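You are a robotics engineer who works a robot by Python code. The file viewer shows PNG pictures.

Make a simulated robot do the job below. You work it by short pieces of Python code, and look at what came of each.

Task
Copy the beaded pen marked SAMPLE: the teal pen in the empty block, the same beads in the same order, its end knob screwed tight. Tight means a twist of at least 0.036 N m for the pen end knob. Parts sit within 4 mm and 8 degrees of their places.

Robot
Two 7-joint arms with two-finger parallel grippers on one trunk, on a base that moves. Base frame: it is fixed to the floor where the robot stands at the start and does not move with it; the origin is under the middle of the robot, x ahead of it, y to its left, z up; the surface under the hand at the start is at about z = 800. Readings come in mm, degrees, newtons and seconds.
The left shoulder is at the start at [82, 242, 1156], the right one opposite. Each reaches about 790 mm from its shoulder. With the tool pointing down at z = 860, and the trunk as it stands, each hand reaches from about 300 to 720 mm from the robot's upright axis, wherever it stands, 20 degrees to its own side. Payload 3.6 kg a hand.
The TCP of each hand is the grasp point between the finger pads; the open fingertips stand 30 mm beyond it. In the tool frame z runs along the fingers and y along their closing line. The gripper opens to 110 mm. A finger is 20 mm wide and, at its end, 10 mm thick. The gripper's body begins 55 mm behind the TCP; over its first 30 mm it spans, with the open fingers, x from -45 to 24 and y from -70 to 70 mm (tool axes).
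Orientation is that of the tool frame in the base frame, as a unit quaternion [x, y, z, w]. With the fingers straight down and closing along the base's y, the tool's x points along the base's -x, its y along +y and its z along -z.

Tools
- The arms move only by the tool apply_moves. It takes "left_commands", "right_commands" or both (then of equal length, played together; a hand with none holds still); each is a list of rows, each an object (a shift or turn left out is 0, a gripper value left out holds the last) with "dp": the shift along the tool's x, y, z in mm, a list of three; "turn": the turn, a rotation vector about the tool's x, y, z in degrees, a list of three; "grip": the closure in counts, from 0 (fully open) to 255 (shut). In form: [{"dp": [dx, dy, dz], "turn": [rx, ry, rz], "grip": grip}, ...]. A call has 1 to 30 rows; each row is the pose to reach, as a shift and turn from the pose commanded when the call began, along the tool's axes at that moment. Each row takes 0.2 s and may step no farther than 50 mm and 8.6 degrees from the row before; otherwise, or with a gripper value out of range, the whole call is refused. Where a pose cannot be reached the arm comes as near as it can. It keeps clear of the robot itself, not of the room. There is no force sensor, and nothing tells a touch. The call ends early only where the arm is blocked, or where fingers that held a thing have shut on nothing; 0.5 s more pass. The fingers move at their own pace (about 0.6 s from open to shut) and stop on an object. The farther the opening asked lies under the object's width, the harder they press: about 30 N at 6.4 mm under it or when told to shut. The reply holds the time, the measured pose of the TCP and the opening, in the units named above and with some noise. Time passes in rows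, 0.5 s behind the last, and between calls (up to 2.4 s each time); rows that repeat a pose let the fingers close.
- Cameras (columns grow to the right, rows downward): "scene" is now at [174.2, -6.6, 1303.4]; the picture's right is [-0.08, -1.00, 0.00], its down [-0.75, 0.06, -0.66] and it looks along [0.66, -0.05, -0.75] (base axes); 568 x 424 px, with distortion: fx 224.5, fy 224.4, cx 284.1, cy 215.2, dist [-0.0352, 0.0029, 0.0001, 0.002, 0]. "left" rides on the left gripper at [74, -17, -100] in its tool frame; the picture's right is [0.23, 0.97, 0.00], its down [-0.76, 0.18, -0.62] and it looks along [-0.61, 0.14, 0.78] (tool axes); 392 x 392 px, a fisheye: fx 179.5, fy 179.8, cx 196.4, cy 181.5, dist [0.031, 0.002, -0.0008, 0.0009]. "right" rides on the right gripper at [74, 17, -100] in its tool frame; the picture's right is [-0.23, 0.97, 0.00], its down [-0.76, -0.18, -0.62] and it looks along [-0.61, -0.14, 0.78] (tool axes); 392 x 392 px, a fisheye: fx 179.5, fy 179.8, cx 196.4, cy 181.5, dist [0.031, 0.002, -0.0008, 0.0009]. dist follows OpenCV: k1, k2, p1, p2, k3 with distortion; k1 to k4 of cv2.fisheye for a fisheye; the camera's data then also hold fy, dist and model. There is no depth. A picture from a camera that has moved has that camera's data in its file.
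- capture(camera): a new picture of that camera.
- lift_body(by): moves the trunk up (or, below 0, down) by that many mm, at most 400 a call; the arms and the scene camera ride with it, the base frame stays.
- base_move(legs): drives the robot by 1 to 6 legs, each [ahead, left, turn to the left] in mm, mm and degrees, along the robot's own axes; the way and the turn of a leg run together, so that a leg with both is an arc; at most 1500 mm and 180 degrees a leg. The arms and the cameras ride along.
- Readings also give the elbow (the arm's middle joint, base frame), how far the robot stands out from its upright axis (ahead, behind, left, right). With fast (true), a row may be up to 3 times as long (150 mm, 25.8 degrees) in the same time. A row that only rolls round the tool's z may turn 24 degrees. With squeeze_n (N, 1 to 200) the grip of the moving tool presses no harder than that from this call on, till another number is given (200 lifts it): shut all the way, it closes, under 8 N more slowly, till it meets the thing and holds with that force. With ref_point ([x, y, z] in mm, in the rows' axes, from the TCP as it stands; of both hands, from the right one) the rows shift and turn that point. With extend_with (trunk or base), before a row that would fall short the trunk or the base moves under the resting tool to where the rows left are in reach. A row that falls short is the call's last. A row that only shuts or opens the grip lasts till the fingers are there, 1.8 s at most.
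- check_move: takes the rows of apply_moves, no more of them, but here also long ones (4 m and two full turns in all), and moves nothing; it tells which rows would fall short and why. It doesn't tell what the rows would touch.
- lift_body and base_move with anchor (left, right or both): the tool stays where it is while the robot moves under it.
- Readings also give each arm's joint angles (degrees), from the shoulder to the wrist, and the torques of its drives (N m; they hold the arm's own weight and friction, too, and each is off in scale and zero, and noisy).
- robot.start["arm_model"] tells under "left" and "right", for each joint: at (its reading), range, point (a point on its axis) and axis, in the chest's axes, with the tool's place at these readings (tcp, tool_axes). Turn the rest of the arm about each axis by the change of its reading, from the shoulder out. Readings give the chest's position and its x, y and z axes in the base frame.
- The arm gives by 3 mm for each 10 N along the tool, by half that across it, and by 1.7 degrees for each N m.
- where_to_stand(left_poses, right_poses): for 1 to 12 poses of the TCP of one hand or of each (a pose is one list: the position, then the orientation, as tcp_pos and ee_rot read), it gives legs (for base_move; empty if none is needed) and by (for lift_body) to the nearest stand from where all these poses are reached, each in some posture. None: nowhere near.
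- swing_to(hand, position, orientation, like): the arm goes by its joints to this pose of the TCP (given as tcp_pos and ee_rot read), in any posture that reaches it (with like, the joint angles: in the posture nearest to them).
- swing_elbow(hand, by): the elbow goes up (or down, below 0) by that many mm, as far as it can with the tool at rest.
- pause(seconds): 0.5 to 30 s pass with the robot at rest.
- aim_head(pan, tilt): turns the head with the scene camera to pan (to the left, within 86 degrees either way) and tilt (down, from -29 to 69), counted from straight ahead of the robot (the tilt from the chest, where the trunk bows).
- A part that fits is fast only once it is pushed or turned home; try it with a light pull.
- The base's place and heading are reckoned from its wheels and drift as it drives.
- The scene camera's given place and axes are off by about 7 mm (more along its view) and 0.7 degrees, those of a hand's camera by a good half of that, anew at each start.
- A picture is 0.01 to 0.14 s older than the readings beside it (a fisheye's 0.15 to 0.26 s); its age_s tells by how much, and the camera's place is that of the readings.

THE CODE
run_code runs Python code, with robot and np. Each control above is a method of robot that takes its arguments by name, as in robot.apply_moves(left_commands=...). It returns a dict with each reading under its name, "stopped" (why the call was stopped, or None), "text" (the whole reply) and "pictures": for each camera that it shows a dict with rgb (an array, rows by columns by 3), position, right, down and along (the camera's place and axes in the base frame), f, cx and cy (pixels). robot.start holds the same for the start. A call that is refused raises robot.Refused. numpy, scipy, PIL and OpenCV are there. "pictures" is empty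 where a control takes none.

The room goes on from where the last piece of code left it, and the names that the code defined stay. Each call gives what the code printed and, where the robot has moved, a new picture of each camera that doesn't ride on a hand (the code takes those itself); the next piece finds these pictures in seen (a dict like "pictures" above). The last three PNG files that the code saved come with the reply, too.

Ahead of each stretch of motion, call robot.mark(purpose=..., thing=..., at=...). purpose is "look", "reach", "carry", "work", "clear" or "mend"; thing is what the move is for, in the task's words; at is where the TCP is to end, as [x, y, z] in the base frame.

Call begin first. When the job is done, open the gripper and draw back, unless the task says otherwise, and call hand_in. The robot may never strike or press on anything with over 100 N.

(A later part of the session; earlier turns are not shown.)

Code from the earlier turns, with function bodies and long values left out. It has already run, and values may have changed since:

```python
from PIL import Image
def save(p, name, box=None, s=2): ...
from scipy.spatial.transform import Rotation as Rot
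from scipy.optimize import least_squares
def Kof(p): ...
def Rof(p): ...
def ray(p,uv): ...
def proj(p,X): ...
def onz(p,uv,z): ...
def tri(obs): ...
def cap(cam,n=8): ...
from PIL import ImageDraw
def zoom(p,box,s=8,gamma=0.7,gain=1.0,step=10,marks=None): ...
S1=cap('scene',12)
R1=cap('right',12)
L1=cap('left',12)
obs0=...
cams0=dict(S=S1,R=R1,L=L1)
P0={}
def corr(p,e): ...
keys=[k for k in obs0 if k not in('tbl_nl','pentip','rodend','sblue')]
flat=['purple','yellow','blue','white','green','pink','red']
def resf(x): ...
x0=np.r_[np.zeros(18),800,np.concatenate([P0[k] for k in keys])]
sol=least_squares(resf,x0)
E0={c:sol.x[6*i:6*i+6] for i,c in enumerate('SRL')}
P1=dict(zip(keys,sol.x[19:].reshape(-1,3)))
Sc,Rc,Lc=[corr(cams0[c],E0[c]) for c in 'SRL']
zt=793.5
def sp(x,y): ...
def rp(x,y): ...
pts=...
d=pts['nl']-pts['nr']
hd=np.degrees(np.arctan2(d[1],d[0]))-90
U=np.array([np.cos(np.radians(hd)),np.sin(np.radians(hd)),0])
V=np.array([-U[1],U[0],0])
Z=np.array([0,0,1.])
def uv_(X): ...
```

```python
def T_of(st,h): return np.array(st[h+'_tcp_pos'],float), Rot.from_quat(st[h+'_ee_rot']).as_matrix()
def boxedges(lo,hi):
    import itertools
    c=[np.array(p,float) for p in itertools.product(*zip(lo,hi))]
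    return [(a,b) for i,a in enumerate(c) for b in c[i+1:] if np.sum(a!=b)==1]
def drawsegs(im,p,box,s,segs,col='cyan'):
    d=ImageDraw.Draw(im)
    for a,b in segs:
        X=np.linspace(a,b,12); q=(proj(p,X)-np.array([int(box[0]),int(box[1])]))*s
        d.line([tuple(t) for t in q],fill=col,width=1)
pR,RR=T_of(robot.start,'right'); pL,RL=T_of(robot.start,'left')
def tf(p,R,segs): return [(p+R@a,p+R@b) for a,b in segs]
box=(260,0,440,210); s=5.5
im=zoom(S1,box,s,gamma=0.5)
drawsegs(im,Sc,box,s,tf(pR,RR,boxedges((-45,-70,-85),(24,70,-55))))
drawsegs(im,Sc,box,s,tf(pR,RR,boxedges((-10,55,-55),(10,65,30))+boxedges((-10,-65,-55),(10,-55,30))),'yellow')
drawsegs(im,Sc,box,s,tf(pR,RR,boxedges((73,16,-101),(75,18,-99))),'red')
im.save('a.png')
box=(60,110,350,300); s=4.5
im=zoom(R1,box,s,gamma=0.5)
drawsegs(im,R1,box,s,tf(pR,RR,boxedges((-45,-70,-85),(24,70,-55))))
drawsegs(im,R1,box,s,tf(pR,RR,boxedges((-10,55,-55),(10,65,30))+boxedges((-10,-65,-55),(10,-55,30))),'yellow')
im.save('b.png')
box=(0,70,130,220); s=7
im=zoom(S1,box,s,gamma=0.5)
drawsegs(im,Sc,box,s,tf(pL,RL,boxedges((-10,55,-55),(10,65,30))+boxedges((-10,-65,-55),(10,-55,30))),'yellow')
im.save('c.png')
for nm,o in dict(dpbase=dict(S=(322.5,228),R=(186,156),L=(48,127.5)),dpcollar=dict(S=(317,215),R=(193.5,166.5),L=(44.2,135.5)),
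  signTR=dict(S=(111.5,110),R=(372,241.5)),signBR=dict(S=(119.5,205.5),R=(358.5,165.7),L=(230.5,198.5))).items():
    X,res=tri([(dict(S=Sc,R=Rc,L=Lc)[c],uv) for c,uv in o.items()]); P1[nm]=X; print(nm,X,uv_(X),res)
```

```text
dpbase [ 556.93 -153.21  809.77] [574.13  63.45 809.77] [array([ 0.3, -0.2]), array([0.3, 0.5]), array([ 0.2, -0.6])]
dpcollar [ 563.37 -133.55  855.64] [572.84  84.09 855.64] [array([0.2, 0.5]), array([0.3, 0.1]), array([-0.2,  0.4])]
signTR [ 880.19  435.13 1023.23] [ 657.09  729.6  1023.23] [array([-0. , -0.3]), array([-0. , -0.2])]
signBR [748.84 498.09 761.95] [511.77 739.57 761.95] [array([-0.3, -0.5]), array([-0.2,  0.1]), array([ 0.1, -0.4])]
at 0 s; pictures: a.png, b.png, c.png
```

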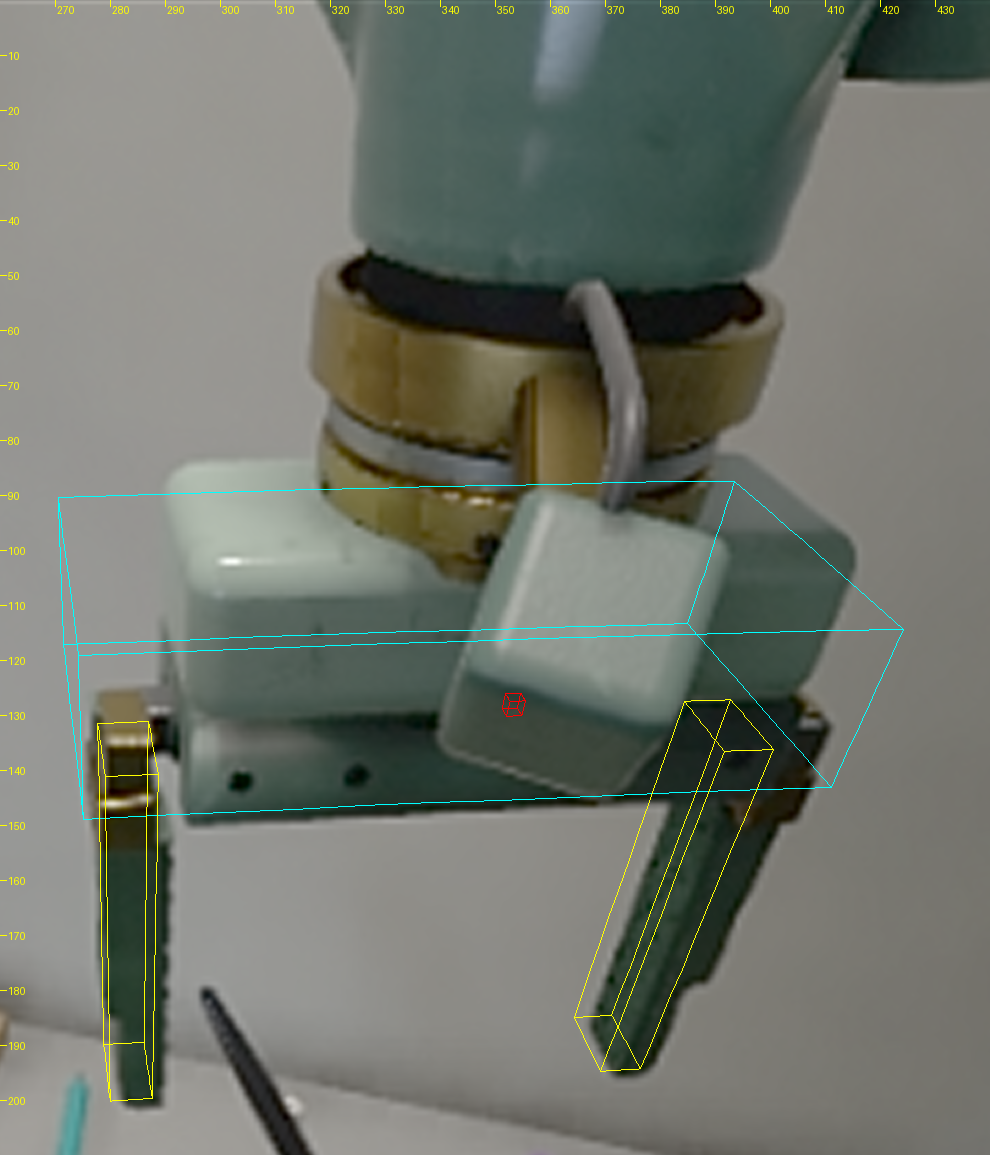

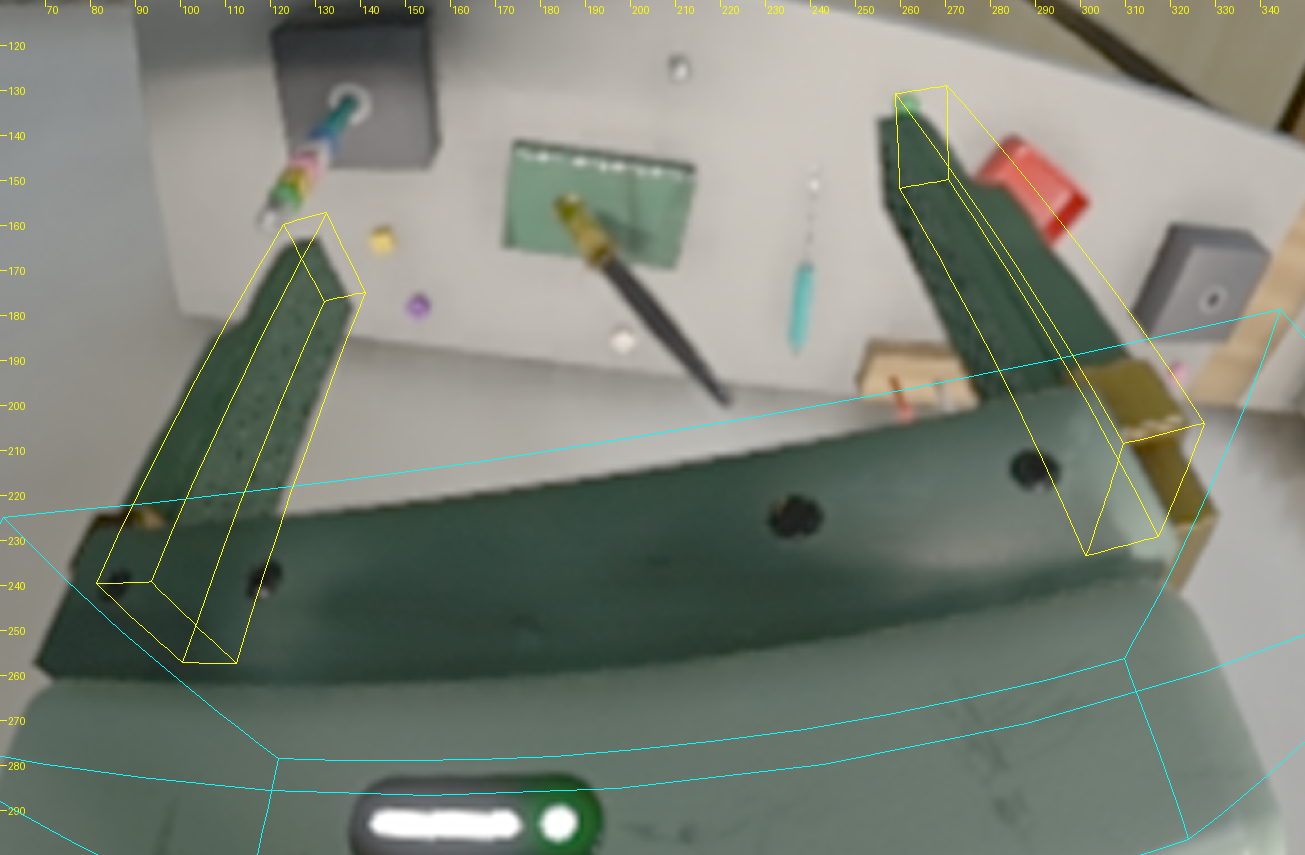

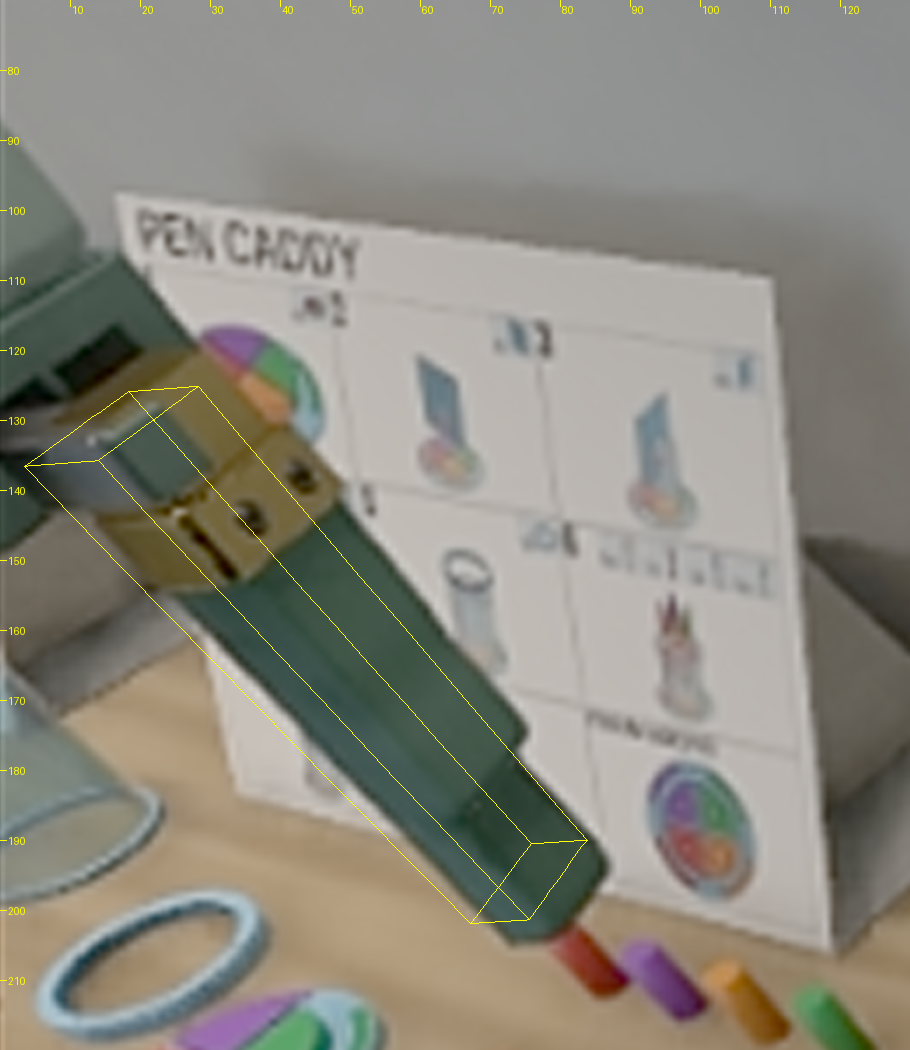

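```python
from scipy.spatial.transform import Slerp
AM=robot.start['arm_model']
def Rz(a): return Rot.from_euler('z',a,degrees=True).as_matrix()
def Ry(a): return Rot.from_euler('y',a,degrees=True).as_matrix()
def Rx(a): return Rot.from_euler('x',a,degrees=True).as_matrix()
RD=np.diag([-1.,1,-1])
def ori(yaw,pitch=0,roll=0):
    # yaw: heading (camera on the side opposite to heading); pitch>0: fingers point forward along heading
    return Rz(yaw)@Ry(-pitch)@Rx(roll)@RD
def rows_from(p0,R0,poses,grips=None):
    rows=[]
    for i,(p,R) in enumerate(poses):
        r=dict(dp=[float(v) for v in R0.T@(p-p0)],turn=[float(v) for v in np.degrees(Rot.from_matrix(R0.T@R).as_rotvec())])
        if grips is not None and grips[i] is not None: r['grip']=int(round(grips[i]))
        rows.append(r)
    return rows
def tipP(X,R,d=30): return (np.array(X,float)-R[:,2]*d,R)
def test_stand(u,v,h,Lp,Rp):
    Rb=Rz(h); b=np.array([u,v,0.])
    for hand,ps,(p0,R0) in (('left',Lp,(pL,RL)),('right',Rp,(pR,RR))):
        if not ps: continue
        rel=[(Rb.T@(p-b),Rb.T@R) for p,R in ps]
        try:
            r=robot.check_move(**{hand+'_commands':rows_from(p0,R0,rel)}); print(hand,r['text'])
        except robot.Refused as e: print('refused',e)
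Lp=[tipP((610,260,1000),ori(11.5,10)),tipP((610,222,797),ori(11.5,10)),tipP((600,260,900),ori(11.5,10)),tipP((550,528,930),ori(-30,80),25),tipP((550,528,862),ori(-30,80),25)]
Rp=[tipP((649,-94,1000),ori(0)),tipP((649,-94,795),ori(0)),tipP((620,-94,1000),ori(0)),tipP((550,528,990),ori(-20)),tipP((550,528,880),ori(-20)),tipP((550,528,970),ori(-20)),
    tipP((643,577,970),ori(0,10)),tipP((643,577,797),ori(0,10)),tipP((643,577,970),ori(0,10)),tipP((477,248,970),ori(0)),tipP((477,248,795),ori(0)),tipP((480,112,795),ori(0))]
for stand in [(200,310,0),(190,320,8),(170,330,15)]:
    print(stand); test_stand(*stand,Lp,Rp)
RT=np.stack([U,V,Z],1)
def aslist(pr): return [float(v) for v in np.r_[RT@pr[0],Rot.from_matrix(RT@pr[1]).as_quat()]]
print(robot.where_to_stand(left_poses=[aslist(x) for x in Lp],right_poses=[aslist(x) for x in Rp])['text'])
```

```text
(200, 310, 0)
left left hand would fall short: row 1, 2, 3, 4, 5 (row 1: the arm would meet the other arm; short by 78.0 mm and 3.0 degrees; another posture of the arm reaches the last pose; with extend_with the robot looks for a place from which the rows are in reach)
right right hand would fall short: row 1, 2, 3, 4, 5, 6, 7, 8, 9, 10, 11, 12 (row 1: joint 3, 7 at its end (1 is at the shoulder); short by 42.0 mm and 0.0 degrees; another posture of the arm reaches the last pose; with extend_with the robot looks for a place from which the rows are in reach)
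(190, 320, 8)
left left hand would fall short: row 1, 2, 3, 4, 5 (row 1: the arm would meet the other arm; short by 137.0 mm and 3.0 degrees; another posture of the arm reaches the last pose; with extend_with the robot looks for a place from which the rows are in reach)
right right hand would fall short: row 1, 2, 3, 4, 7, 8, 9, 10, 11, 12 (row 1: joint 3, 7 at its end (1 is at the shoulder); short by 85.0 mm and 2.0 degrees; the last pose is in reach with the trunk moved by 50.0 mm; with extend_with the robot looks for a place from which the rows are in reach)
(170, 330, 15)
left left hand would fall short: row 1, 2, 3, 4 (row 1: the arm would meet the other arm; short by 191.0 mm and 4.0 degrees; another posture of the arm reaches the last pose; with extend_with the robot looks for a place from which the rows are in reach)
right right hand would fall short: row 1, 2, 3, 4, 10, 11, 12 (row 1: joint 1, 3, 7 at its end (1 is at the shoulder); short by 143.0 mm and 5.0 degrees; the last pose is in reach with the trunk moved by 50.0 mm; with extend_with the robot looks for a place from which the rows are in reach)
legs: None
by: None
at 0 s; pictures: scene
```

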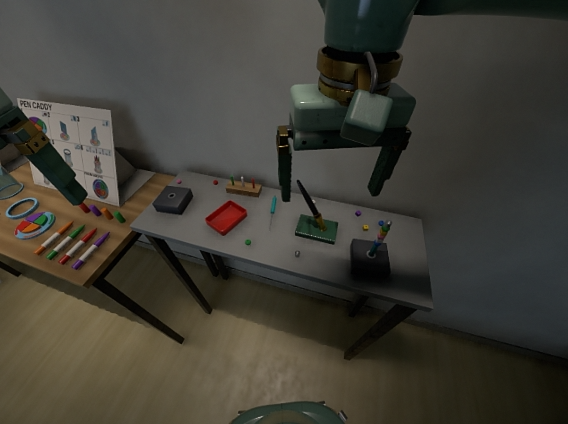

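```python
def rotax(a,t):
    K=np.array([[0,-a[2],a[1]],[a[2],0,-a[0]],[-a[1],a[0],0]]); return np.eye(3)+np.sin(t)*K+(1-np.cos(t))*K@K
class Arm:
    def __init__(s,m):
        s.q0=np.array(m['at']); s.rng=np.array(m['range']); s.pt=np.array(m['point']); s.ax=np.array(m['axis']); s.ax/=np.linalg.norm(s.ax,axis=1,keepdims=True)
        s.tcp=np.array(m['tcp']); M=np.array(m['tool_axes']).T; u,_,vt=np.linalg.svd(M); s.R=u@vt
        s.S,s.E,s.W=s.pt[1],s.pt[3],s.pt[5]; s.a=np.linalg.norm(s.E-s.S); s.b=np.linalg.norm(s.W-s.E); s.wt=s.R.T@(s.W-s.tcp)
    def fk(s,q,full=False):
        R=np.eye(3); t=np.zeros(3); pts=[]; axs=[]
        for i in range(7):
            pts.append(R@s.pt[i]+t); axs.append(R@s.ax[i])
            Ri=rotax(s.ax[i],np.radians(q[i]-s.q0[i])); t=t+R@(s.pt[i]-Ri@s.pt[i]); R=R@Ri
        if full: return R@s.tcp+t,R@s.R,np.array(pts),np.array(axs)
        return R@s.tcp+t,R@s.R
    @staticmethod
    def ang(a,p,q):
        p=p-a*(a@p); q=q-a*(a@q); return np.arctan2(a@np.cross(p,q),p@q)
    def three(s,a1,a2,a3,R):
        q=R@a3; c=a1@a2; al=(c*(a2@a3)-a1@q)/(c*c-1); be=(c*(a1@q)-a2@a3)/(c*c-1); n=np.cross(a1,a2)
        g2=(1-al*al-be*be-2*al*be*c)/(n@n)
        if g2<0: return []
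        out=[]
        for sg in (1,-1):
            z=al*a1+be*a2+sg*np.sqrt(g2)*n; t2=s.ang(a2,a3,z); t1=s.ang(a1,z,q)
            R3=(rotax(a1,t1)@rotax(a2,t2)).T@R; t3=s.ang(a3,a2,R3@a2); out.append(np.degrees([t1,t2,t3]))
        return out
    def ik(s,p,R,psi):
        # chest frame; psi: 0 = elbow straight down, 90 = outward, 180 = up
        W=p+R@s.wt; d=W-s.S; L=np.linalg.norm(d)
        if L>=s.a+s.b-0.1: return []
        d/=L; x=(s.a**2-s.b**2+L*L)/(2*L); r=np.sqrt(max(s.a**2-x*x,0))
        e1=np.array([0,0,-1.]); e1=e1-d*(d@e1); e1/=np.linalg.norm(e1); e2=np.cross(d,e1)*np.sign(s.S[1])
        E=s.S+d*x+r*(np.cos(np.radians(psi))*e1+np.sin(np.radians(psi))*e2)
        def fr(S,E,W):
            u=(E-S)/np.linalg.norm(E-S); f=(W-E)/np.linalg.norm(W-E); n=np.cross(u,f); n/=np.linalg.norm(n); return np.stack([u,n,np.cross(u,n)],1),np.arccos(u@f),n
        F0,b0,n0=fr(s.S,s.E,s.W); F1,b1,_=fr(s.S,E,W); Rs=F1@F0.T; t4=(b1-b0)*np.sign(n0@s.ax[3])
        Rw=(Rs@rotax(s.ax[3],t4)).T@R@s.R.T; out=[]
        for A in s.three(*s.ax[:3],Rs):
            for B in s.three(*s.ax[4:],Rw):
                q=(s.q0+np.r_[A,np.degrees(t4),B]+180)%360-180; out.append((q,E))
        return out
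    def margin(s,q): return np.minimum(q-s.rng[:,0],s.rng[:,1]-q)
ARM={h:Arm(AM[h]) for h in('left','right')}
Cp0=np.array(robot.start['chest position']); CR0=np.array(robot.start['chest axes']).T
def scan(h,p,R,Cp=Cp0,CR=CR0,step=10):
    A=ARM[h]; pc=CR.T@(p-Cp); Rc_=CR.T@R; res={1:[],-1:[]}
    for psi in range(-30,181,step):
        for q,E in A.ik(pc,Rc_,psi):
            m=A.margin(q).min()
            if m>0: res[int(np.sign(q[5]))].append((psi,m,q,CR@E+Cp))
    return res
def show(h,poses,stand,dz=0):
    u,v,hh=stand; Rb=Rz(hh); b=np.array([u,v,dz])
    for nm,(p,R) in poses.items():
        res=scan(h,Rb.T@(p-b),Rb.T@R)
        for sg in(1,-1):
            r=res[sg]
            if r:
                best=max(r,key=lambda t:t[1]); print(f'{h[0]} {nm:10s} {sg:+d}',[t[0] for t in r],'best',best[0],round(best[1]),np.round(best[2]).astype(int))
            else: print(f'{h[0]} {nm:10s} {sg:+d} none')
show('left',{'start':(pL,RL)},(0,0,0)); show('right',{'start':(pR,RR)},(0,0,0))
LP={'penhi':Lp[0],'pen':Lp[1],'ins_hi':Lp[3],'ins':Lp[4],'ins0':tipP((550,528,862),ori(0,80),25),'ins60':tipP((550,528,862),ori(-60,80),25)}
RP={'bluehi':Rp[0],'blue':Rp[1],'white':tipP((675,112,797),ori(0,10)),'top':Rp[3],'low':Rp[4],'pinkhi':Rp[6],'pink':Rp[7],'green':Rp[10],'knob':Rp[11]}
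show('left',LP,(190,320,8)); show('right',RP,(190,320,8))
```

```text
l start      +1 [90, 90, 100, 100, 110, 110, 120, 130] best 110 6 [ -14  127   44  117  -87  105 -166]
l start      -1 [90, 90, 100, 100, 110, 110, 120, 130] best 110 5 [ -14  127   44  117  159 -105   80]
r start      +1 [80, 90, 100, 110, 120, 130, 140, 150, 160] best 100 32 [ 120   29  -84  112 -109  121 -137]
r start      -1 [90, 100, 110, 120, 130, 140] best 110 11 [ 130   30  -94  112  153 -110  117]
l penhi      +1 [80, 90, 100, 110, 120, 130, 140, 150, 160, 170] best 110 15 [ 114   -8  -92   90 -120  107 -113]
l penhi      -1 [70, 80, 90, 100, 110, 120, 130, 140, 150, 160, 170] best 110 15 [ 114   -8  -92   90  128 -107  136]
l pen        +1 [30, 40, 80, 90, 100, 110, 120] best 90 7 [  81  -16  -99   76 -148  101 -112]
l pen        -1 [30, 40, 50, 60, 70, 80, 90, 100, 110, 120] best 80 8 [  75  -15  -92   76   91 -109  131]
l ins_hi     +1 none
l ins_hi     -1 none
l ins        +1 [-20, -10, 0, 10, 20, 30, 40, 50, 70, 80, 90, 100, 110, 120] best 0 11 [ -23   -6   13  133 -125   64   92]
l ins        -1 [-20, -10, 0, 10, 20, 30, 40, 50, 60, 70, 80, 90, 100, 110, 120] best 0 11 [-23  -6  13 133  90 -64 -53]
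l ins0       +1 [-30, -10, 0, 10, 20, 30, 30, 40, 50, 60, 70, 80, 90, 100, 110] best -30 8 [ -36  -15   -6  136 -146   21  120]
l ins0       -1 [-30, -20, -10, 0, 10, 20, 30, 30, 40, 50, 60, 70, 80, 90, 100, 110] best -30 8 [-36 -15  -6 136  45 -21 -50]
l ins60      +1 [-20, -10, 0, 10, 20, 30, 40, 50, 60, 70, 80, 90, 100, 110, 120] best 10 26 [  -5    7   17  118 -122  100   76]
l ins60      -1 [-30, -20, -10, 0, 10, 20, 30, 40, 50, 60, 70, 80, 100, 110, 120] best 10 26 [  -5    7   17  118  120 -100  -42]
r bluehi     +1 [60, 70, 80, 80, 140, 150, 180] best 70 12 [  45   84  -20  109 -140  135  160]
r bluehi     -1 [60, 70, 80, 80, 90, 100, 110, 120, 130, 140, 150, 180] best 90 28 [   5  101    8  109  136 -109   64]
r blue       +1 [30, 60, 70, 100, 110, 120, 130, 140, 150, 170] best 30 10 [ 14  37  16 104 153 154 118]
r blue       -1 [30, 40, 50, 60, 70, 80, 90, 100, 110, 120, 130, 140, 150, 160] best 60 40 [   9   59    0  104  100 -119   61]
r white      +1 [-30, -20, -10, 10, 20, 30, 40, 70, 80, 90, 100, 110, 120, 120, 130, 140] best 100 24 [  91   59 -107  118 -140   80 -128]
r white      -1 [-30, -20, -10, 10, 20, 30, 40, 50, 60, 70, 80, 90, 100, 110, 120, 120, 130, 140] best 50 26 [  30   41  -29  118   87 -128   94]
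r top        +1 [80, 90, 100, 110, 120, 130, 140, 150] best 110 8 [ 112  -15  -92   78 -110  105  -93]
r top        -1 [80, 90, 100, 110, 120, 130, 140, 150] best 110 8 [ 112  -15  -92   78  136 -105  154]
r low        +1 [40, 70, 80, 90, 100, 110, 120, 130] best 90 8 [  90  -15  -90   78 -136  110  -94]
r low        -1 [50, 60, 70, 80, 90, 100, 110, 120, 130] best 90 8 [  90  -15  -90   78  115 -110  157]
r pinkhi     +1 none
r pinkhi     -1 none
r pink       +1 none
r pink       -1 none
r green      +1 [50, 80, 90, 100, 110, 120, 130, 140] best 50 6 [  36   30  -63  138  153  157 -158]
r green      -1 [50, 60, 70, 80, 90, 100, 110, 120, 130, 140] best 50 6 [  36   30  -63  138  109 -157  158]
r knob       +1 none
r knob       -1 none
at 0 s; pictures: none, as the robot has not moved
```

```python
import time
def best(h,pose,stand,dz,sg,psis=range(60,151,15)):
    u,v,hh=stand; Rb=Rz(hh); b=np.array([u,v,dz]); A=ARM[h]
    p,R=pose; pc=CR0.T@(Rb.T@(p-b)-Cp0); Rr=CR0.T@Rb.T@R; m=-50; qb=None
    for psi in psis:
        for q,E in A.ik(pc,Rr,psi):
            if np.sign(q[5])==sg:
                mm=A.margin(q); mm[3]=min(mm[3],q[3]-20); mm=mm.min()
                if mm>m: m=mm; qb=q
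    return m,qb
RS={'blue':[tipP((649,-94,795),ori(y,5)) for y in(-20,-40)],'bluehi':[tipP((620,-94,985),ori(y,10)) for y in(-20,-40)],
 'white':[tipP((675,112,797),ori(0,10))],'top':[tipP((550,528,960),ori(y,0)) for y in(0,)],'low':[tipP((550,528,900),ori(y,0)) for y in(0,)],
 'pink':[tipP((643,577,797),ori(0,8))],'pinkhi':[tipP((643,577,950),ori(0,8))],'green':[tipP((477,248,795),ori(y,0)) for y in(0,30)],'knob':[tipP((480,112,795),ori(y,0)) for y in(0,-30)],
 'mid':[tipP((560,150,985),ori(0,0))]}
t=time.time(); out=[]
for u in(60,100,140):
  for v in(340,400):
    for hh in(15,25,35):
      for dz in(-60,0,60):
        ms={k:max(best('right',p,(u,v,hh),dz,1)[0] for p in ps) for k,ps in RS.items()}
        out.append((min(ms.values()),u,v,hh,dz,{k:round(m) for k,m in ms.items()}))
out.sort(key=lambda t:-t[0]); print(time.time()-t)
for o in out[:20]: print(o)
```

```text
4.647619009017944
(np.float64(15.705994254026109), 100, 400, 15, 60, {'blue': 25, 'bluehi': 30, 'white': 27, 'top': 33, 'low': 32, 'pink': 16, 'pinkhi': 22, 'green': 16, 'knob': 17, 'mid': 17})
(np.float64(15.675815672744136), 60, 400, 25, 60, {'blue': 18, 'bluehi': 23, 'white': 22, 'top': 43, 'low': 40, 'pink': 31, 'pinkhi': 37, 'green': 16, 'knob': 20, 'mid': 19})
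(np.float64(15.025971579266667), 60, 400, 15, 0, {'blue': 19, 'bluehi': 21, 'white': 19, 'top': 33, 'low': 33, 'pink': 15, 'pinkhi': 19, 'green': 16, 'knob': 17, 'mid': 18})
(np.float64(11.504787513140172), 60, 340, 35, 60, {'blue': 30, 'bluehi': 23, 'white': 33, 'top': 42, 'low': 40, 'pink': 36, 'pinkhi': 43, 'green': 12, 'knob': 13, 'mid': 12})
(np.float64(10.707897534694837), 60, 400, 15, -60, {'blue': 19, 'bluehi': 14, 'white': 16, 'top': 33, 'low': 33, 'pink': 18, 'pinkhi': 18, 'green': 11, 'knob': 12, 'mid': 11})
(np.float64(10.34809181222812), 60, 400, 35, 60, {'blue': 10, 'bluehi': 17, 'white': 35, 'top': 36, 'low': 37, 'pink': 38, 'pinkhi': 40, 'green': 11, 'knob': 18, 'mid': 15})
(np.float64(9.249710768045873), 100, 400, 25, 60, {'blue': 25, 'bluehi': 25, 'white': 29, 'top': 40, 'low': 40, 'pink': 33, 'pinkhi': 39, 'green': 9, 'knob': 13, 'mid': 10})
(np.float64(8.95855241368406), 60, 340, 25, 0, {'blue': 34, 'bluehi': 28, 'white': 25, 'top': 37, 'low': 37, 'pink': 20, 'pinkhi': 25, 'green': 11, 'knob': 9, 'mid': 18})
(np.float64(8.614741985656224), 100, 340, 25, 60, {'blue': 42, 'bluehi': 30, 'white': 31, 'top': 37, 'low': 36, 'pink': 20, 'pinkhi': 26, 'green': 12, 'knob': 10, 'mid': 9})
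(np.float64(8.10098685964465), 100, 400, 15, 0, {'blue': 25, 'bluehi': 24, 'white': 25, 'top': 34, 'low': 33, 'pink': 20, 'pinkhi': 23, 'green': 8, 'knob': 9, 'mid': 17})
(np.float64(8.068301241135146), 60, 400, 25, 0, {'blue': 19, 'bluehi': 17, 'white': 28, 'top': 46, 'low': 43, 'pink': 34, 'pinkhi': 38, 'green': 8, 'knob': 12, 'mid': 17})
(np.float64(8.008106519919352), 140, 400, 15, 60, {'blue': 30, 'bluehi': 30, 'white': 32, 'top': 33, 'low': 31, 'pink': 20, 'pinkhi': 23, 'green': 9, 'knob': 11, 'mid': 8})
(np.float64(4.487196008049125), 100, 400, 35, 60, {'blue': 17, 'bluehi': 16, 'white': 39, 'top': 29, 'low': 31, 'pink': 35, 'pinkhi': 41, 'green': 4, 'knob': 12, 'mid': 6})
(np.float64(4.393002910381114), 60, 340, 25, 60, {'blue': 32, 'bluehi': 34, 'white': 32, 'top': 37, 'low': 36, 'pink': 4, 'pinkhi': 24, 'green': 18, 'knob': 16, 'mid': 17})
(np.float64(3.81363917796034), 60, 340, 35, 0, {'blue': 30, 'bluehi': 19, 'white': 37, 'top': 44, 'low': 42, 'pink': 40, 'pinkhi': 43, 'green': 4, 'knob': 5, 'mid': 12})
(np.float64(3.676244158390375), 60, 340, 25, -60, {'blue': 31, 'bluehi': 22, 'white': 32, 'top': 37, 'low': 37, 'pink': 24, 'pinkhi': 24, 'green': 6, 'knob': 4, 'mid': 21})
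(np.float64(3.013149772458405), 100, 340, 35, 60, {'blue': 38, 'bluehi': 17, 'white': 35, 'top': 41, 'low': 40, 'pink': 38, 'pinkhi': 43, 'green': 6, 'knob': 7, 'mid': 3})
(np.float64(2.7564693110944063), 100, 400, 15, -60, {'blue': 24, 'bluehi': 16, 'white': 25, 'top': 34, 'low': 34, 'pink': 22, 'pinkhi': 22, 'green': 3, 'knob': 4, 'mid': 16})
(np.float64(2.721361660789114), 60, 400, 25, -60, {'blue': 17, 'bluehi': 15, 'white': 23, 'top': 48, 'low': 46, 'pink': 36, 'pinkhi': 37, 'green': 3, 'knob': 7, 'mid': 10})
(np.float64(2.434819536105749), 60, 400, 15, 60, {'blue': 19, 'bluehi': 27, 'white': 20, 'top': 33, 'low': 31, 'pink': 2, 'pinkhi': 19, 'green': 23, 'knob': 24, 'mid': 25})
at 0 s; pictures: none, as the robot has not moved
```

```python
# all planning in the table frame (u ahead to wall, v left, z up); base = RT@X + tT
tT=np.zeros(3)
def toT(p,R): return RT.T@(p-tT), RT.T@R
def picT(p):
    q=dict(p); q['position']=RT.T@(p['position']-tT)
    for k in('right','down','along'): q[k]=RT.T@p[k]
    return q
ST=robot.start
def meas(h,st=None): return toT(*T_of(st or ST,h))
CMD={h:meas(h) for h in('left','right')}
LOG=[]
def g_of(w): return 255*(1-w/110.)
def dense(start,wps,blend=True,n=400):
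    ps=[start[0]]+[w[0] for w in wps]; Rs=Rot.from_matrix([start[1]]+[w[1] for w in wps])
    c=[max(np.linalg.norm(ps[i+1]-ps[i])/50,np.degrees((Rs[i].inv()*Rs[i+1]).magnitude())/8.6,1e-4) for i in range(len(ps)-1)]
    s=np.r_[0,np.cumsum(c)]; t=np.linspace(0,s[-1],n)
    P=np.stack([np.interp(t,s,np.array(ps)[:,k]) for k in range(3)],1); Q=Slerp(s,Rs)(np.clip(t,0,s[-1])).as_quat()
    for i in range(1,n):
        if Q[i]@Q[i-1]<0: Q[i]*=-1
    if blend and len(wps)>1:
        w=int(min(0.5*float(blend),min(c)*0.8)/s[-1]*n)
        if w>0:
            A=np.c_[P,Q]; Ap=np.r_[2*A[0]-A[w:0:-1],A,2*A[-1]-A[-2:-w-2:-1]]
            A=np.stack([np.convolve(Ap[:,k],np.ones(2*w+1)/(2*w+1),'valid') for k in range(7)],1); P=A[:,:3]; Q=A[:,3:]
    return P,Q,s[-1]
def ease(n,a=0.25):
    t=(np.arange(1000)+.5)/1000; v=np.minimum(1,np.minimum(t,1-t)/a+0.12); c=np.r_[0,np.cumsum(v)]; c/=c[-1]
    return np.interp(np.arange(1,n+1)/n,np.linspace(0,1,1001),c)
def plan(left=None,right=None,speed=0.8,n=None,blend=True,start=None):
    start=start or CMD
    D={h:dense(start[h],w,blend) for h,w in(('left',left),('right',right)) if w}
    if n is None: n=int(min(30,max(2,np.ceil(max(d[2] for d in D.values())*1.26/speed))))
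    out={}
    for h,(P,Q,L) in D.items():
        e=ease(n)*(len(P)-1); idx=np.arange(len(P))
        A=np.stack([np.interp(e,idx,np.c_[P,Q][:,k]) for k in range(7)],1)
        out[h]=[(a[:3],Rot.from_quat(a[3:]).as_matrix()) for a in A]
    return out
def kw_of(pl,grips=None):
    grips=grips or {}
    return {h+'_commands':rows_from(*CMD[h],ps,grips.get(h)) for h,ps in pl.items()}
def check(pl): print(robot.check_move(**kw_of(pl))['text'])
def report(hs=('left','right')):
    for h in hs:
        p,R=meas(h); pc,Rc_=CMD[h]
        print(h,'tip',p+30*R[:,2],'meas-cmd',p-pc,np.degrees(Rot.from_matrix(R@Rc_.T).as_rotvec()),'w',ST[h+'_grip_width'],'\n   q',ST[h+'_joint angles'],'tq',ST[h+'_joint torques'])
    print('t',ST['t'],'stopped',ST['stopped'],'chest',ST['chest position'])
def run(pl,grips=None,quiet=False,**kw):
    global ST
    r=robot.apply_moves(**kw_of(pl,grips),**kw); ST=r
    for h,ps in pl.items(): CMD[h]=ps[-1]
    LOG.append((r,dict(CMD)))
    if r['stopped']: print(r['text'])
    if not quiet: report(list(pl))
    return r
def mark(purpose,thing,pose): robot.mark(purpose=purpose,thing=thing,at=[float(round(v,1)) for v in RT@pose[0]+tT])
# collision model
def hand_pts(h,w=30):
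    sg=1 if h=='right' else -1; P=[]
    def box(lo,hi,st=8):
        g=[np.linspace(a,b,max(2,int((b-a)/st)+1)) for a,b in zip(lo,hi)]; X=np.stack(np.meshgrid(*g),-1).reshape(-1,3)
        return X[np.any((X==lo)|(X==hi),1)]
    P.append(box((-45,-57,-100),(24,57,-55)))
    for s_ in(1,-1):
        P.append(box((-10,w/2,10),(10,w/2+10,30),5)*[1,s_,1]); P.append(box((-16,w/2,-55),(16,w/2+15,10))*[1,s_,1])
    Rcam=np.array([[-0.23*sg,.97,0],[-.76,-.18*sg,-.62],[-.61,-.14*sg,.78]]).T
    P.append(box((-14,-14,-28),(14,14,2),7)@Rcam.T+[74,17*sg,-100])
    P.append(np.linspace([80,19*sg,-125],[40,9*sg,-135],8)); P.append(np.linspace([75,18*sg,-108],[38,9*sg,-112],8))
    for z in range(-225,-99,12):
        a=np.linspace(0,2*np.pi,20,endpoint=False); r=40 if z>-160 else 46
        P.append(np.c_[r*np.cos(a),r*np.sin(a),np.full(20,z)])
    return np.concatenate(P)
def dseg(X,a,b):
    a=np.array(a,float); b=np.array(b,float); t=np.clip((X-a)@(b-a)/((b-a)@(b-a)),0,1); return np.linalg.norm(X-a-t[:,None]*(b-a),axis=1)
def dbox(X,lo,hi):
    q=np.maximum(np.array(lo)-X,X-np.array(hi)); return np.linalg.norm(np.maximum(q,0),axis=1)+np.minimum(q.max(1),0)
OB={'wall':lambda X:710-X[:,0],'deskpen':lambda X:dseg(X,(574,60,812),(574.3,143,960))-7,'deskbase':lambda X:dbox(X,(538,36,793),(604,136,811)),
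    'sample':lambda X:dseg(X,(514,-63,828),(515,-64,943))-9,'sblock':lambda X:dbox(X,(466,-112,793),(562,-15,829)),
    'block':lambda X:dbox(X,(504,482,793),(596,572,830)),'rack':lambda X:dbox(X,(655,295,793),(702,400,850)),'tray':lambda X:dbox(X,(475,270,793),(595,375,818)),
    'sign':lambda X:dbox(X,(505,725,750),(710,1150,1030))}
def clear(pl,w=30,th=60):
    for h,ps in pl.items():
        H=hand_pts(h,w); res={}
        for i,(p,R) in enumerate(ps):
            X=H@R.T+p
            for k,f in OB.items():
                d=f(X).min()
                if d<res.get(k,(th,))[0]: res[k]=(round(float(d),1),i)
        print(h,len(ps),'clear',res)
Rpen=ori(11.5,14); Rblue=ori(-25,10)
pl=plan(left=[tipP((590,262,930),Rpen),tipP((607,235,840),Rpen),tipP((610,222,797),Rpen)],right=[tipP((600,-70,1010),Rblue),tipP((643,-91,930),Rblue),tipP((649,-94,796),Rblue)])
check(pl); clear(pl)
for h,P in(('right',R1),('left',L1)):
    p,R=T_of(robot.start,h); print(R.T@(P['position']-p)); print((R.T@Rof(P)).T.round(4).tolist())
zoom(R1,(110,150,150,190),22,step=5,gamma=.55).save('a.png'); zoom(R1,(245,125,285,165),22,step=5,gamma=.55).save('b.png')
def hcat(ims):
    W=sum(i.width for i in ims); H=max(i.height for i in ims); o=Image.new('RGB',(W,H)); x=0
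    for i in ims: o.paste(i,(x,0)); x+=i.width
    return o
hcat([zoom(R1,(110,150,150,190),18,step=5,gamma=.55),zoom(R1,(245,125,285,165),18,step=5,gamma=.55)]).save('a.png')
hcat([zoom(L1,(105,122,145,162),18,step=5,gamma=.55),zoom(L1,(242,150,282,190),18,step=5,gamma=.55)]).save('b.png')
```

```text
every row is in reach
left 17 clear {'deskpen': (19.0, 14), 'rack': (54.0, 14), 'tray': (17.3, 14), 'deskbase': (52.6, 16)}
right 17 clear {'wall': (10.1, 16), 'sample': (30.3, 15), 'sblock': (53.6, 16)}
[  73.3    17.6  -102.05]
[[-0.2267, 0.974, -0.0011], [-0.7607, -0.1778, -0.6243], [-0.6082, -0.1407, 0.7812]]
[ 73.5  -18.6  -99.66]
[[0.2283, 0.9736, -0.0013], [-0.761, 0.1777, -0.624], [-0.6073, 0.1434, 0.7814]]
at 0 s; pictures: scene, a.png, b.png
```

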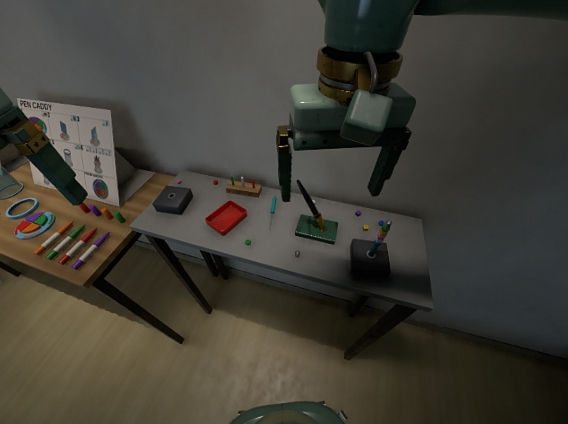

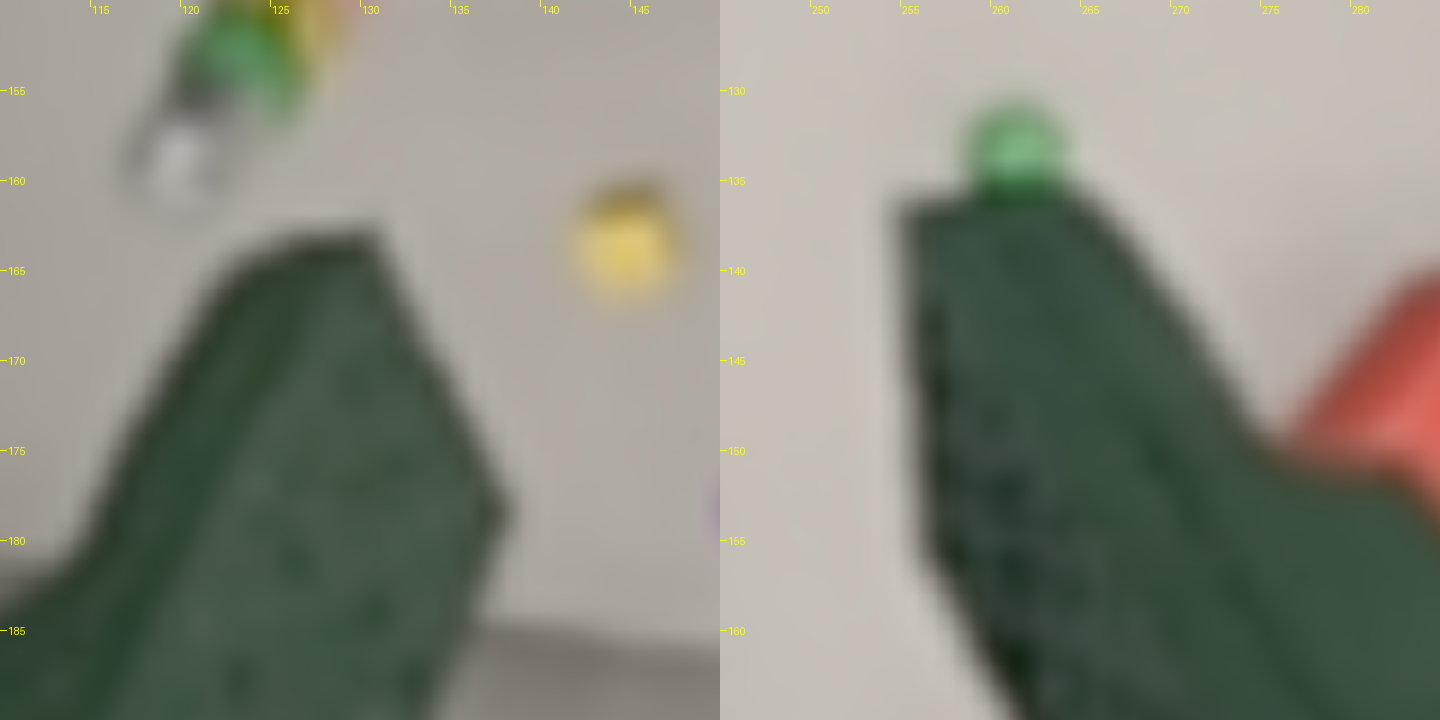

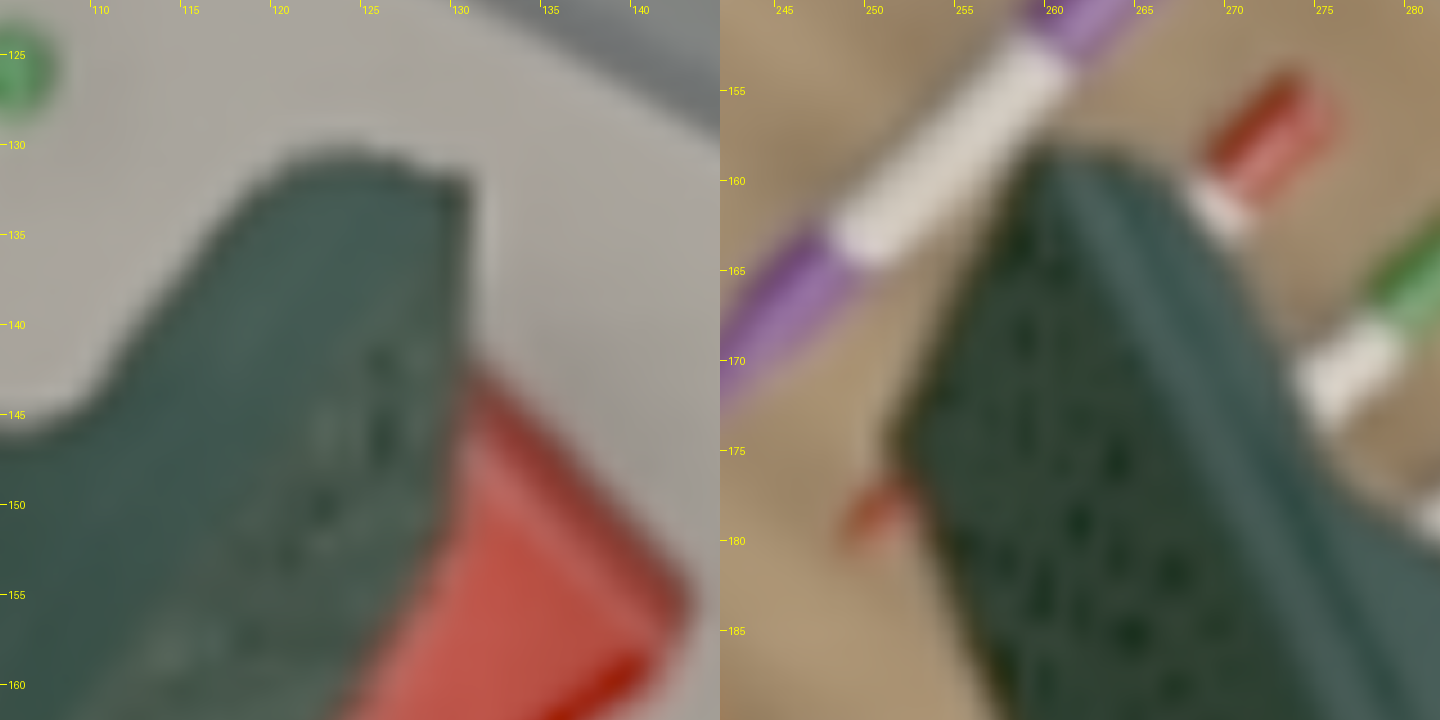

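```python
SH={}
def shot(name,cam,n=8):
    q=picT(cap(cam,n)); q['cam']=cam; q['ep']=EP
    if cam!='scene':
        q['tool']=meas(cam); q['cmd']=CMD[cam]; q['w']=ST[cam+'_grip_width']
    q['tools']={h:meas(h) for h in('left','right')}
    SH[name]=q; return q
EP=0
for nm,P,c in(('S0',S1,'scene'),('R0',R1,'right'),('L0',L1,'left')):
    q=picT(P); q['cam']=c; q['ep']=0; q['tools']={h:meas(h) for h in('left','right')}
    if c!='scene': q['tool']=meas(c); q['cmd']=CMD[c]; q['w']=110
    SH[nm]=q
pl=plan(left=[tipP((590,255,915),Rpen)],right=[tipP((570,-48,1000),Rblue)])
clear(pl,60); n=len(pl['left'])
mark('reach','teal pen and blue bead',tipP((610,222,797),Rpen))
run(pl,{'left':list(np.linspace(20,g_of(32),n)),'right':list(np.linspace(20,g_of(32),n))})
shot('R1','right'); shot('L1','left'); shot('S1','scene')
for k in('R1','L1'):
    p,R=SH[k]['tool']; print(R.T@(SH[k]['position']-p),(R.T@Rof(SH[k])).T.round(4).tolist())
print(SH['S0']['position'],SH['S1']['position'])
zoom(SH['R1'],(60,0,392,240),4,step=20).save('a.png'); zoom(SH['L1'],(0,0,392,240),3.6,step=20).save('b.png')
```

```text
left 13 clear {'deskpen': (52.2, 12)}
right 13 clear {'sample': (55.5, 12)}
left tip [587.74 253.51 914.48] meas-cmd [-2.22 -1.53 -0.51] [0.07 0.07 0.03] w 32.2 
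   q [95.5, 5.4, -87.3, 59.1, 104.0, -95.5, 73.2] tq [17.6, 0.18, 5.97, 0.58, 0.04, 0.0, 0.03]
right tip [ 569.84  -46.51 1000.65] meas-cmd [-0.16  1.39  0.66] [0.17 0.   0.11] w 31.7 
   q [124.1, 46.6, -110.0, 106.2, -117.1, 103.7, -109.0] tq [14.34, -1.7, 7.57, -1.26, -0.07, -0.03, 0.06]
t 3.9 stopped None chest [64.2, -0.5, 1160.0]
[  73.44   17.42 -101.74] [[-0.229, 0.9734, 0.0014], [-0.76, -0.1779, -0.625], [-0.6082, -0.1442, 0.7806]]
[ 72.29 -16.15 -99.78] [[0.2271, 0.9739, -0.0026], [-0.7627, 0.1762, -0.6223], [-0.6056, 0.1433, 0.7828]]
[ 164.31   58.24 1303.4 ] [ 164.51   58.   1303.4 ]
at 4 s; pictures: scene, a.png, b.png
```

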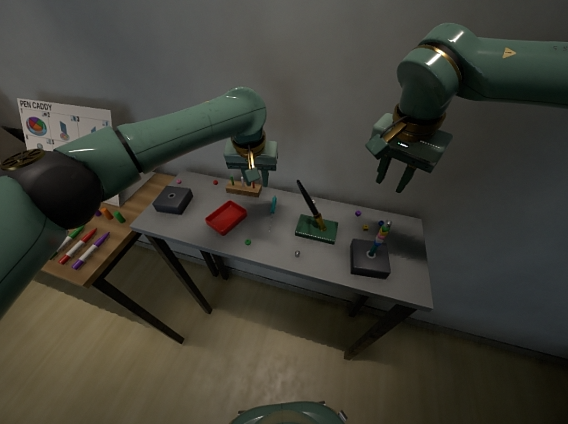

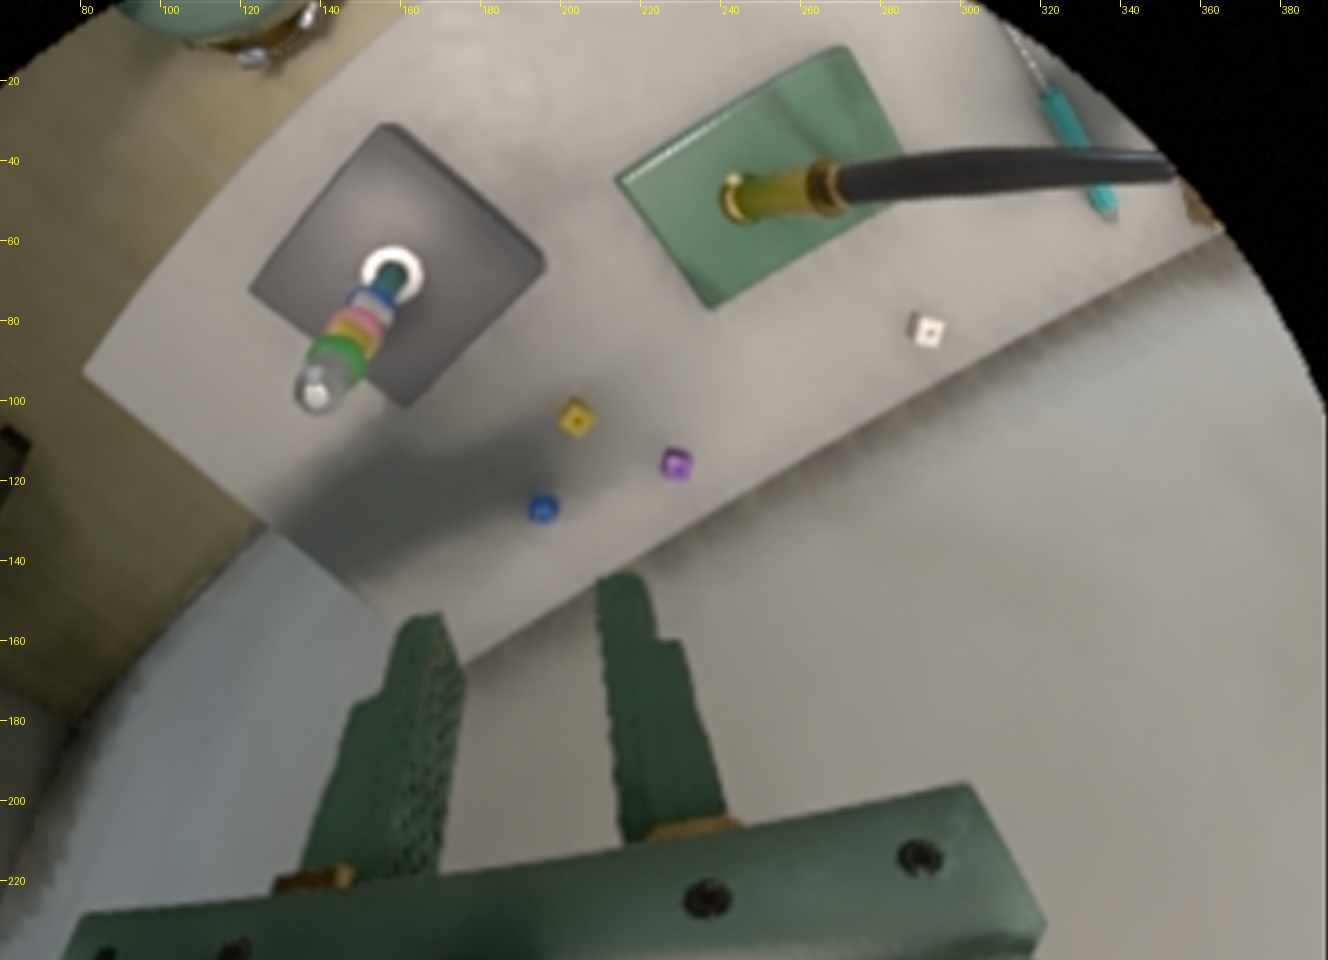

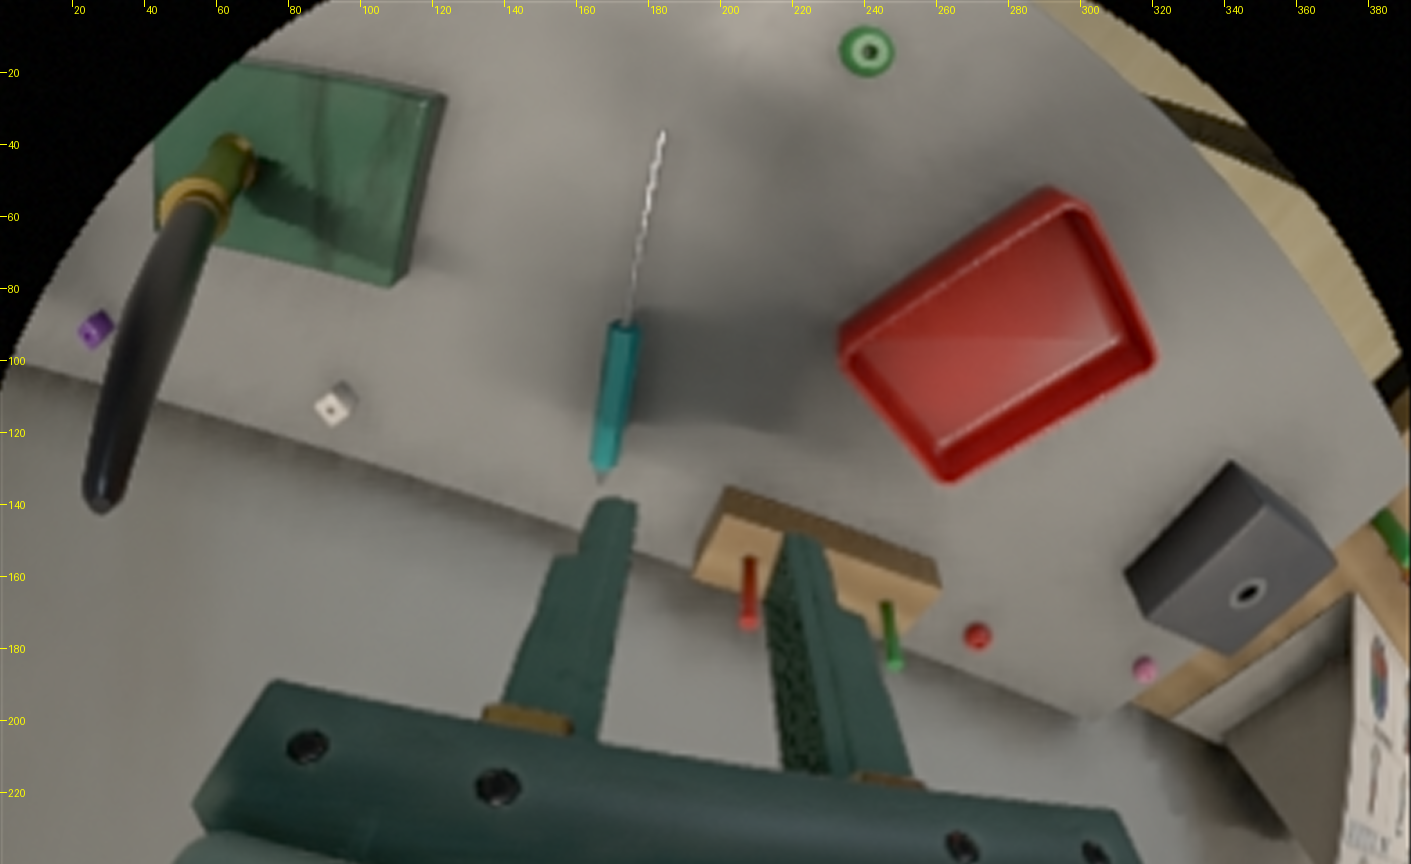

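```python
def tiles(items,half=12,s=12,gamma=.65,cols=5):
    ims=[]
    for nm,p,uv in items:
        x,y=int(round(uv[0])),int(round(uv[1])); im=zoom(p,(x-half,y-half,x+half,y+half),s,gamma=gamma,step=5,marks=[uv]); ImageDraw.Draw(im).text((40,im.height-14),nm,fill='white'); ims.append(im)
    w=ims[0].width; rows=(len(ims)+cols-1)//cols; o=Image.new('RGB',(w*min(cols,len(ims)),w*rows))
    for i,im in enumerate(ims): o.paste(im,((i%cols)*w,(i//cols)*w))
    return o
r1=SH['R1']; l1=SH['L1']
oR1=dict(blue=(195.8,127.2),yellow=(204.2,104.3),purple=(229.3,116.0),white=(291.7,82.6),shole=(158.1,68.6),sknob=(140,95.7),penshoulder=(322.6,23.3),pentip=(338.5,55.5),
  f_mp=(170.3,153),f_mm=(176.4,170.3),f_pp=(208.9,144.8))
oL1=dict(purple=(26.7,91.4),white=(93.2,112.2),green=(240.8,14.2),red=(271.6,176.6),pink=(317.9,185.8),hole=(346.4,164.8),penshoulder=(173.6,89.8),pentip=(166.8,134.6),rodend=(184.3,36.2),deskpentop=(28.6,137),
  f_mp=(176.8,139.3),f_pp=(218,148),f_pm=(212.2,166))
tiles([(k,r1,v) for k,v in oR1.items()]).save('a.png'); tiles([(k,l1,v) for k,v in oL1.items()]).save('b.png')
zoom(l1,(140,25,210,145),9).save('c.png')
MR={h:Rot.from_matrix([SH[k]['tool'][1].T@Rof(SH[k]) for k in ks]).mean().as_matrix() for h,ks in(('left',('L0','L1')),('right',('R0','R1')))}
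MP={'left':np.array([74,-17,-100.]),'right':np.array([74,17,-100.])}
def toolcam(p):
    h=p['cam']; R=Rof(p)@MR[h].T; return p['position']-R@MP[h],R
for k in('L0','L1','R0','R1'):
    p,R=toolcam(SH[k]); pc,Rc_=SH[k]['cmd']; print(k,p-pc,np.degrees(Rot.from_matrix(R@Rc_.T).as_rotvec()),SH[k]['tool'][0]-pc)
```

```text
L0 [ 1.15 -1.25 -0.25] [ 0.01 -0.07  0.04] [0. 0. 0.]
L1 [-0.8  -0.38 -0.41] [ 0.09  0.15 -0.  ] [-2.22 -1.53 -0.51]
R0 [0.35 1.02 2.02] [0.07 0.04 0.07] [0. 0. 0.]
R1 [0.13 1.46 2.5 ] [0.11 0.02 0.03] [-0.16  1.39  0.66]
at 4 s; pictures: a.png, b.png, c.png
```

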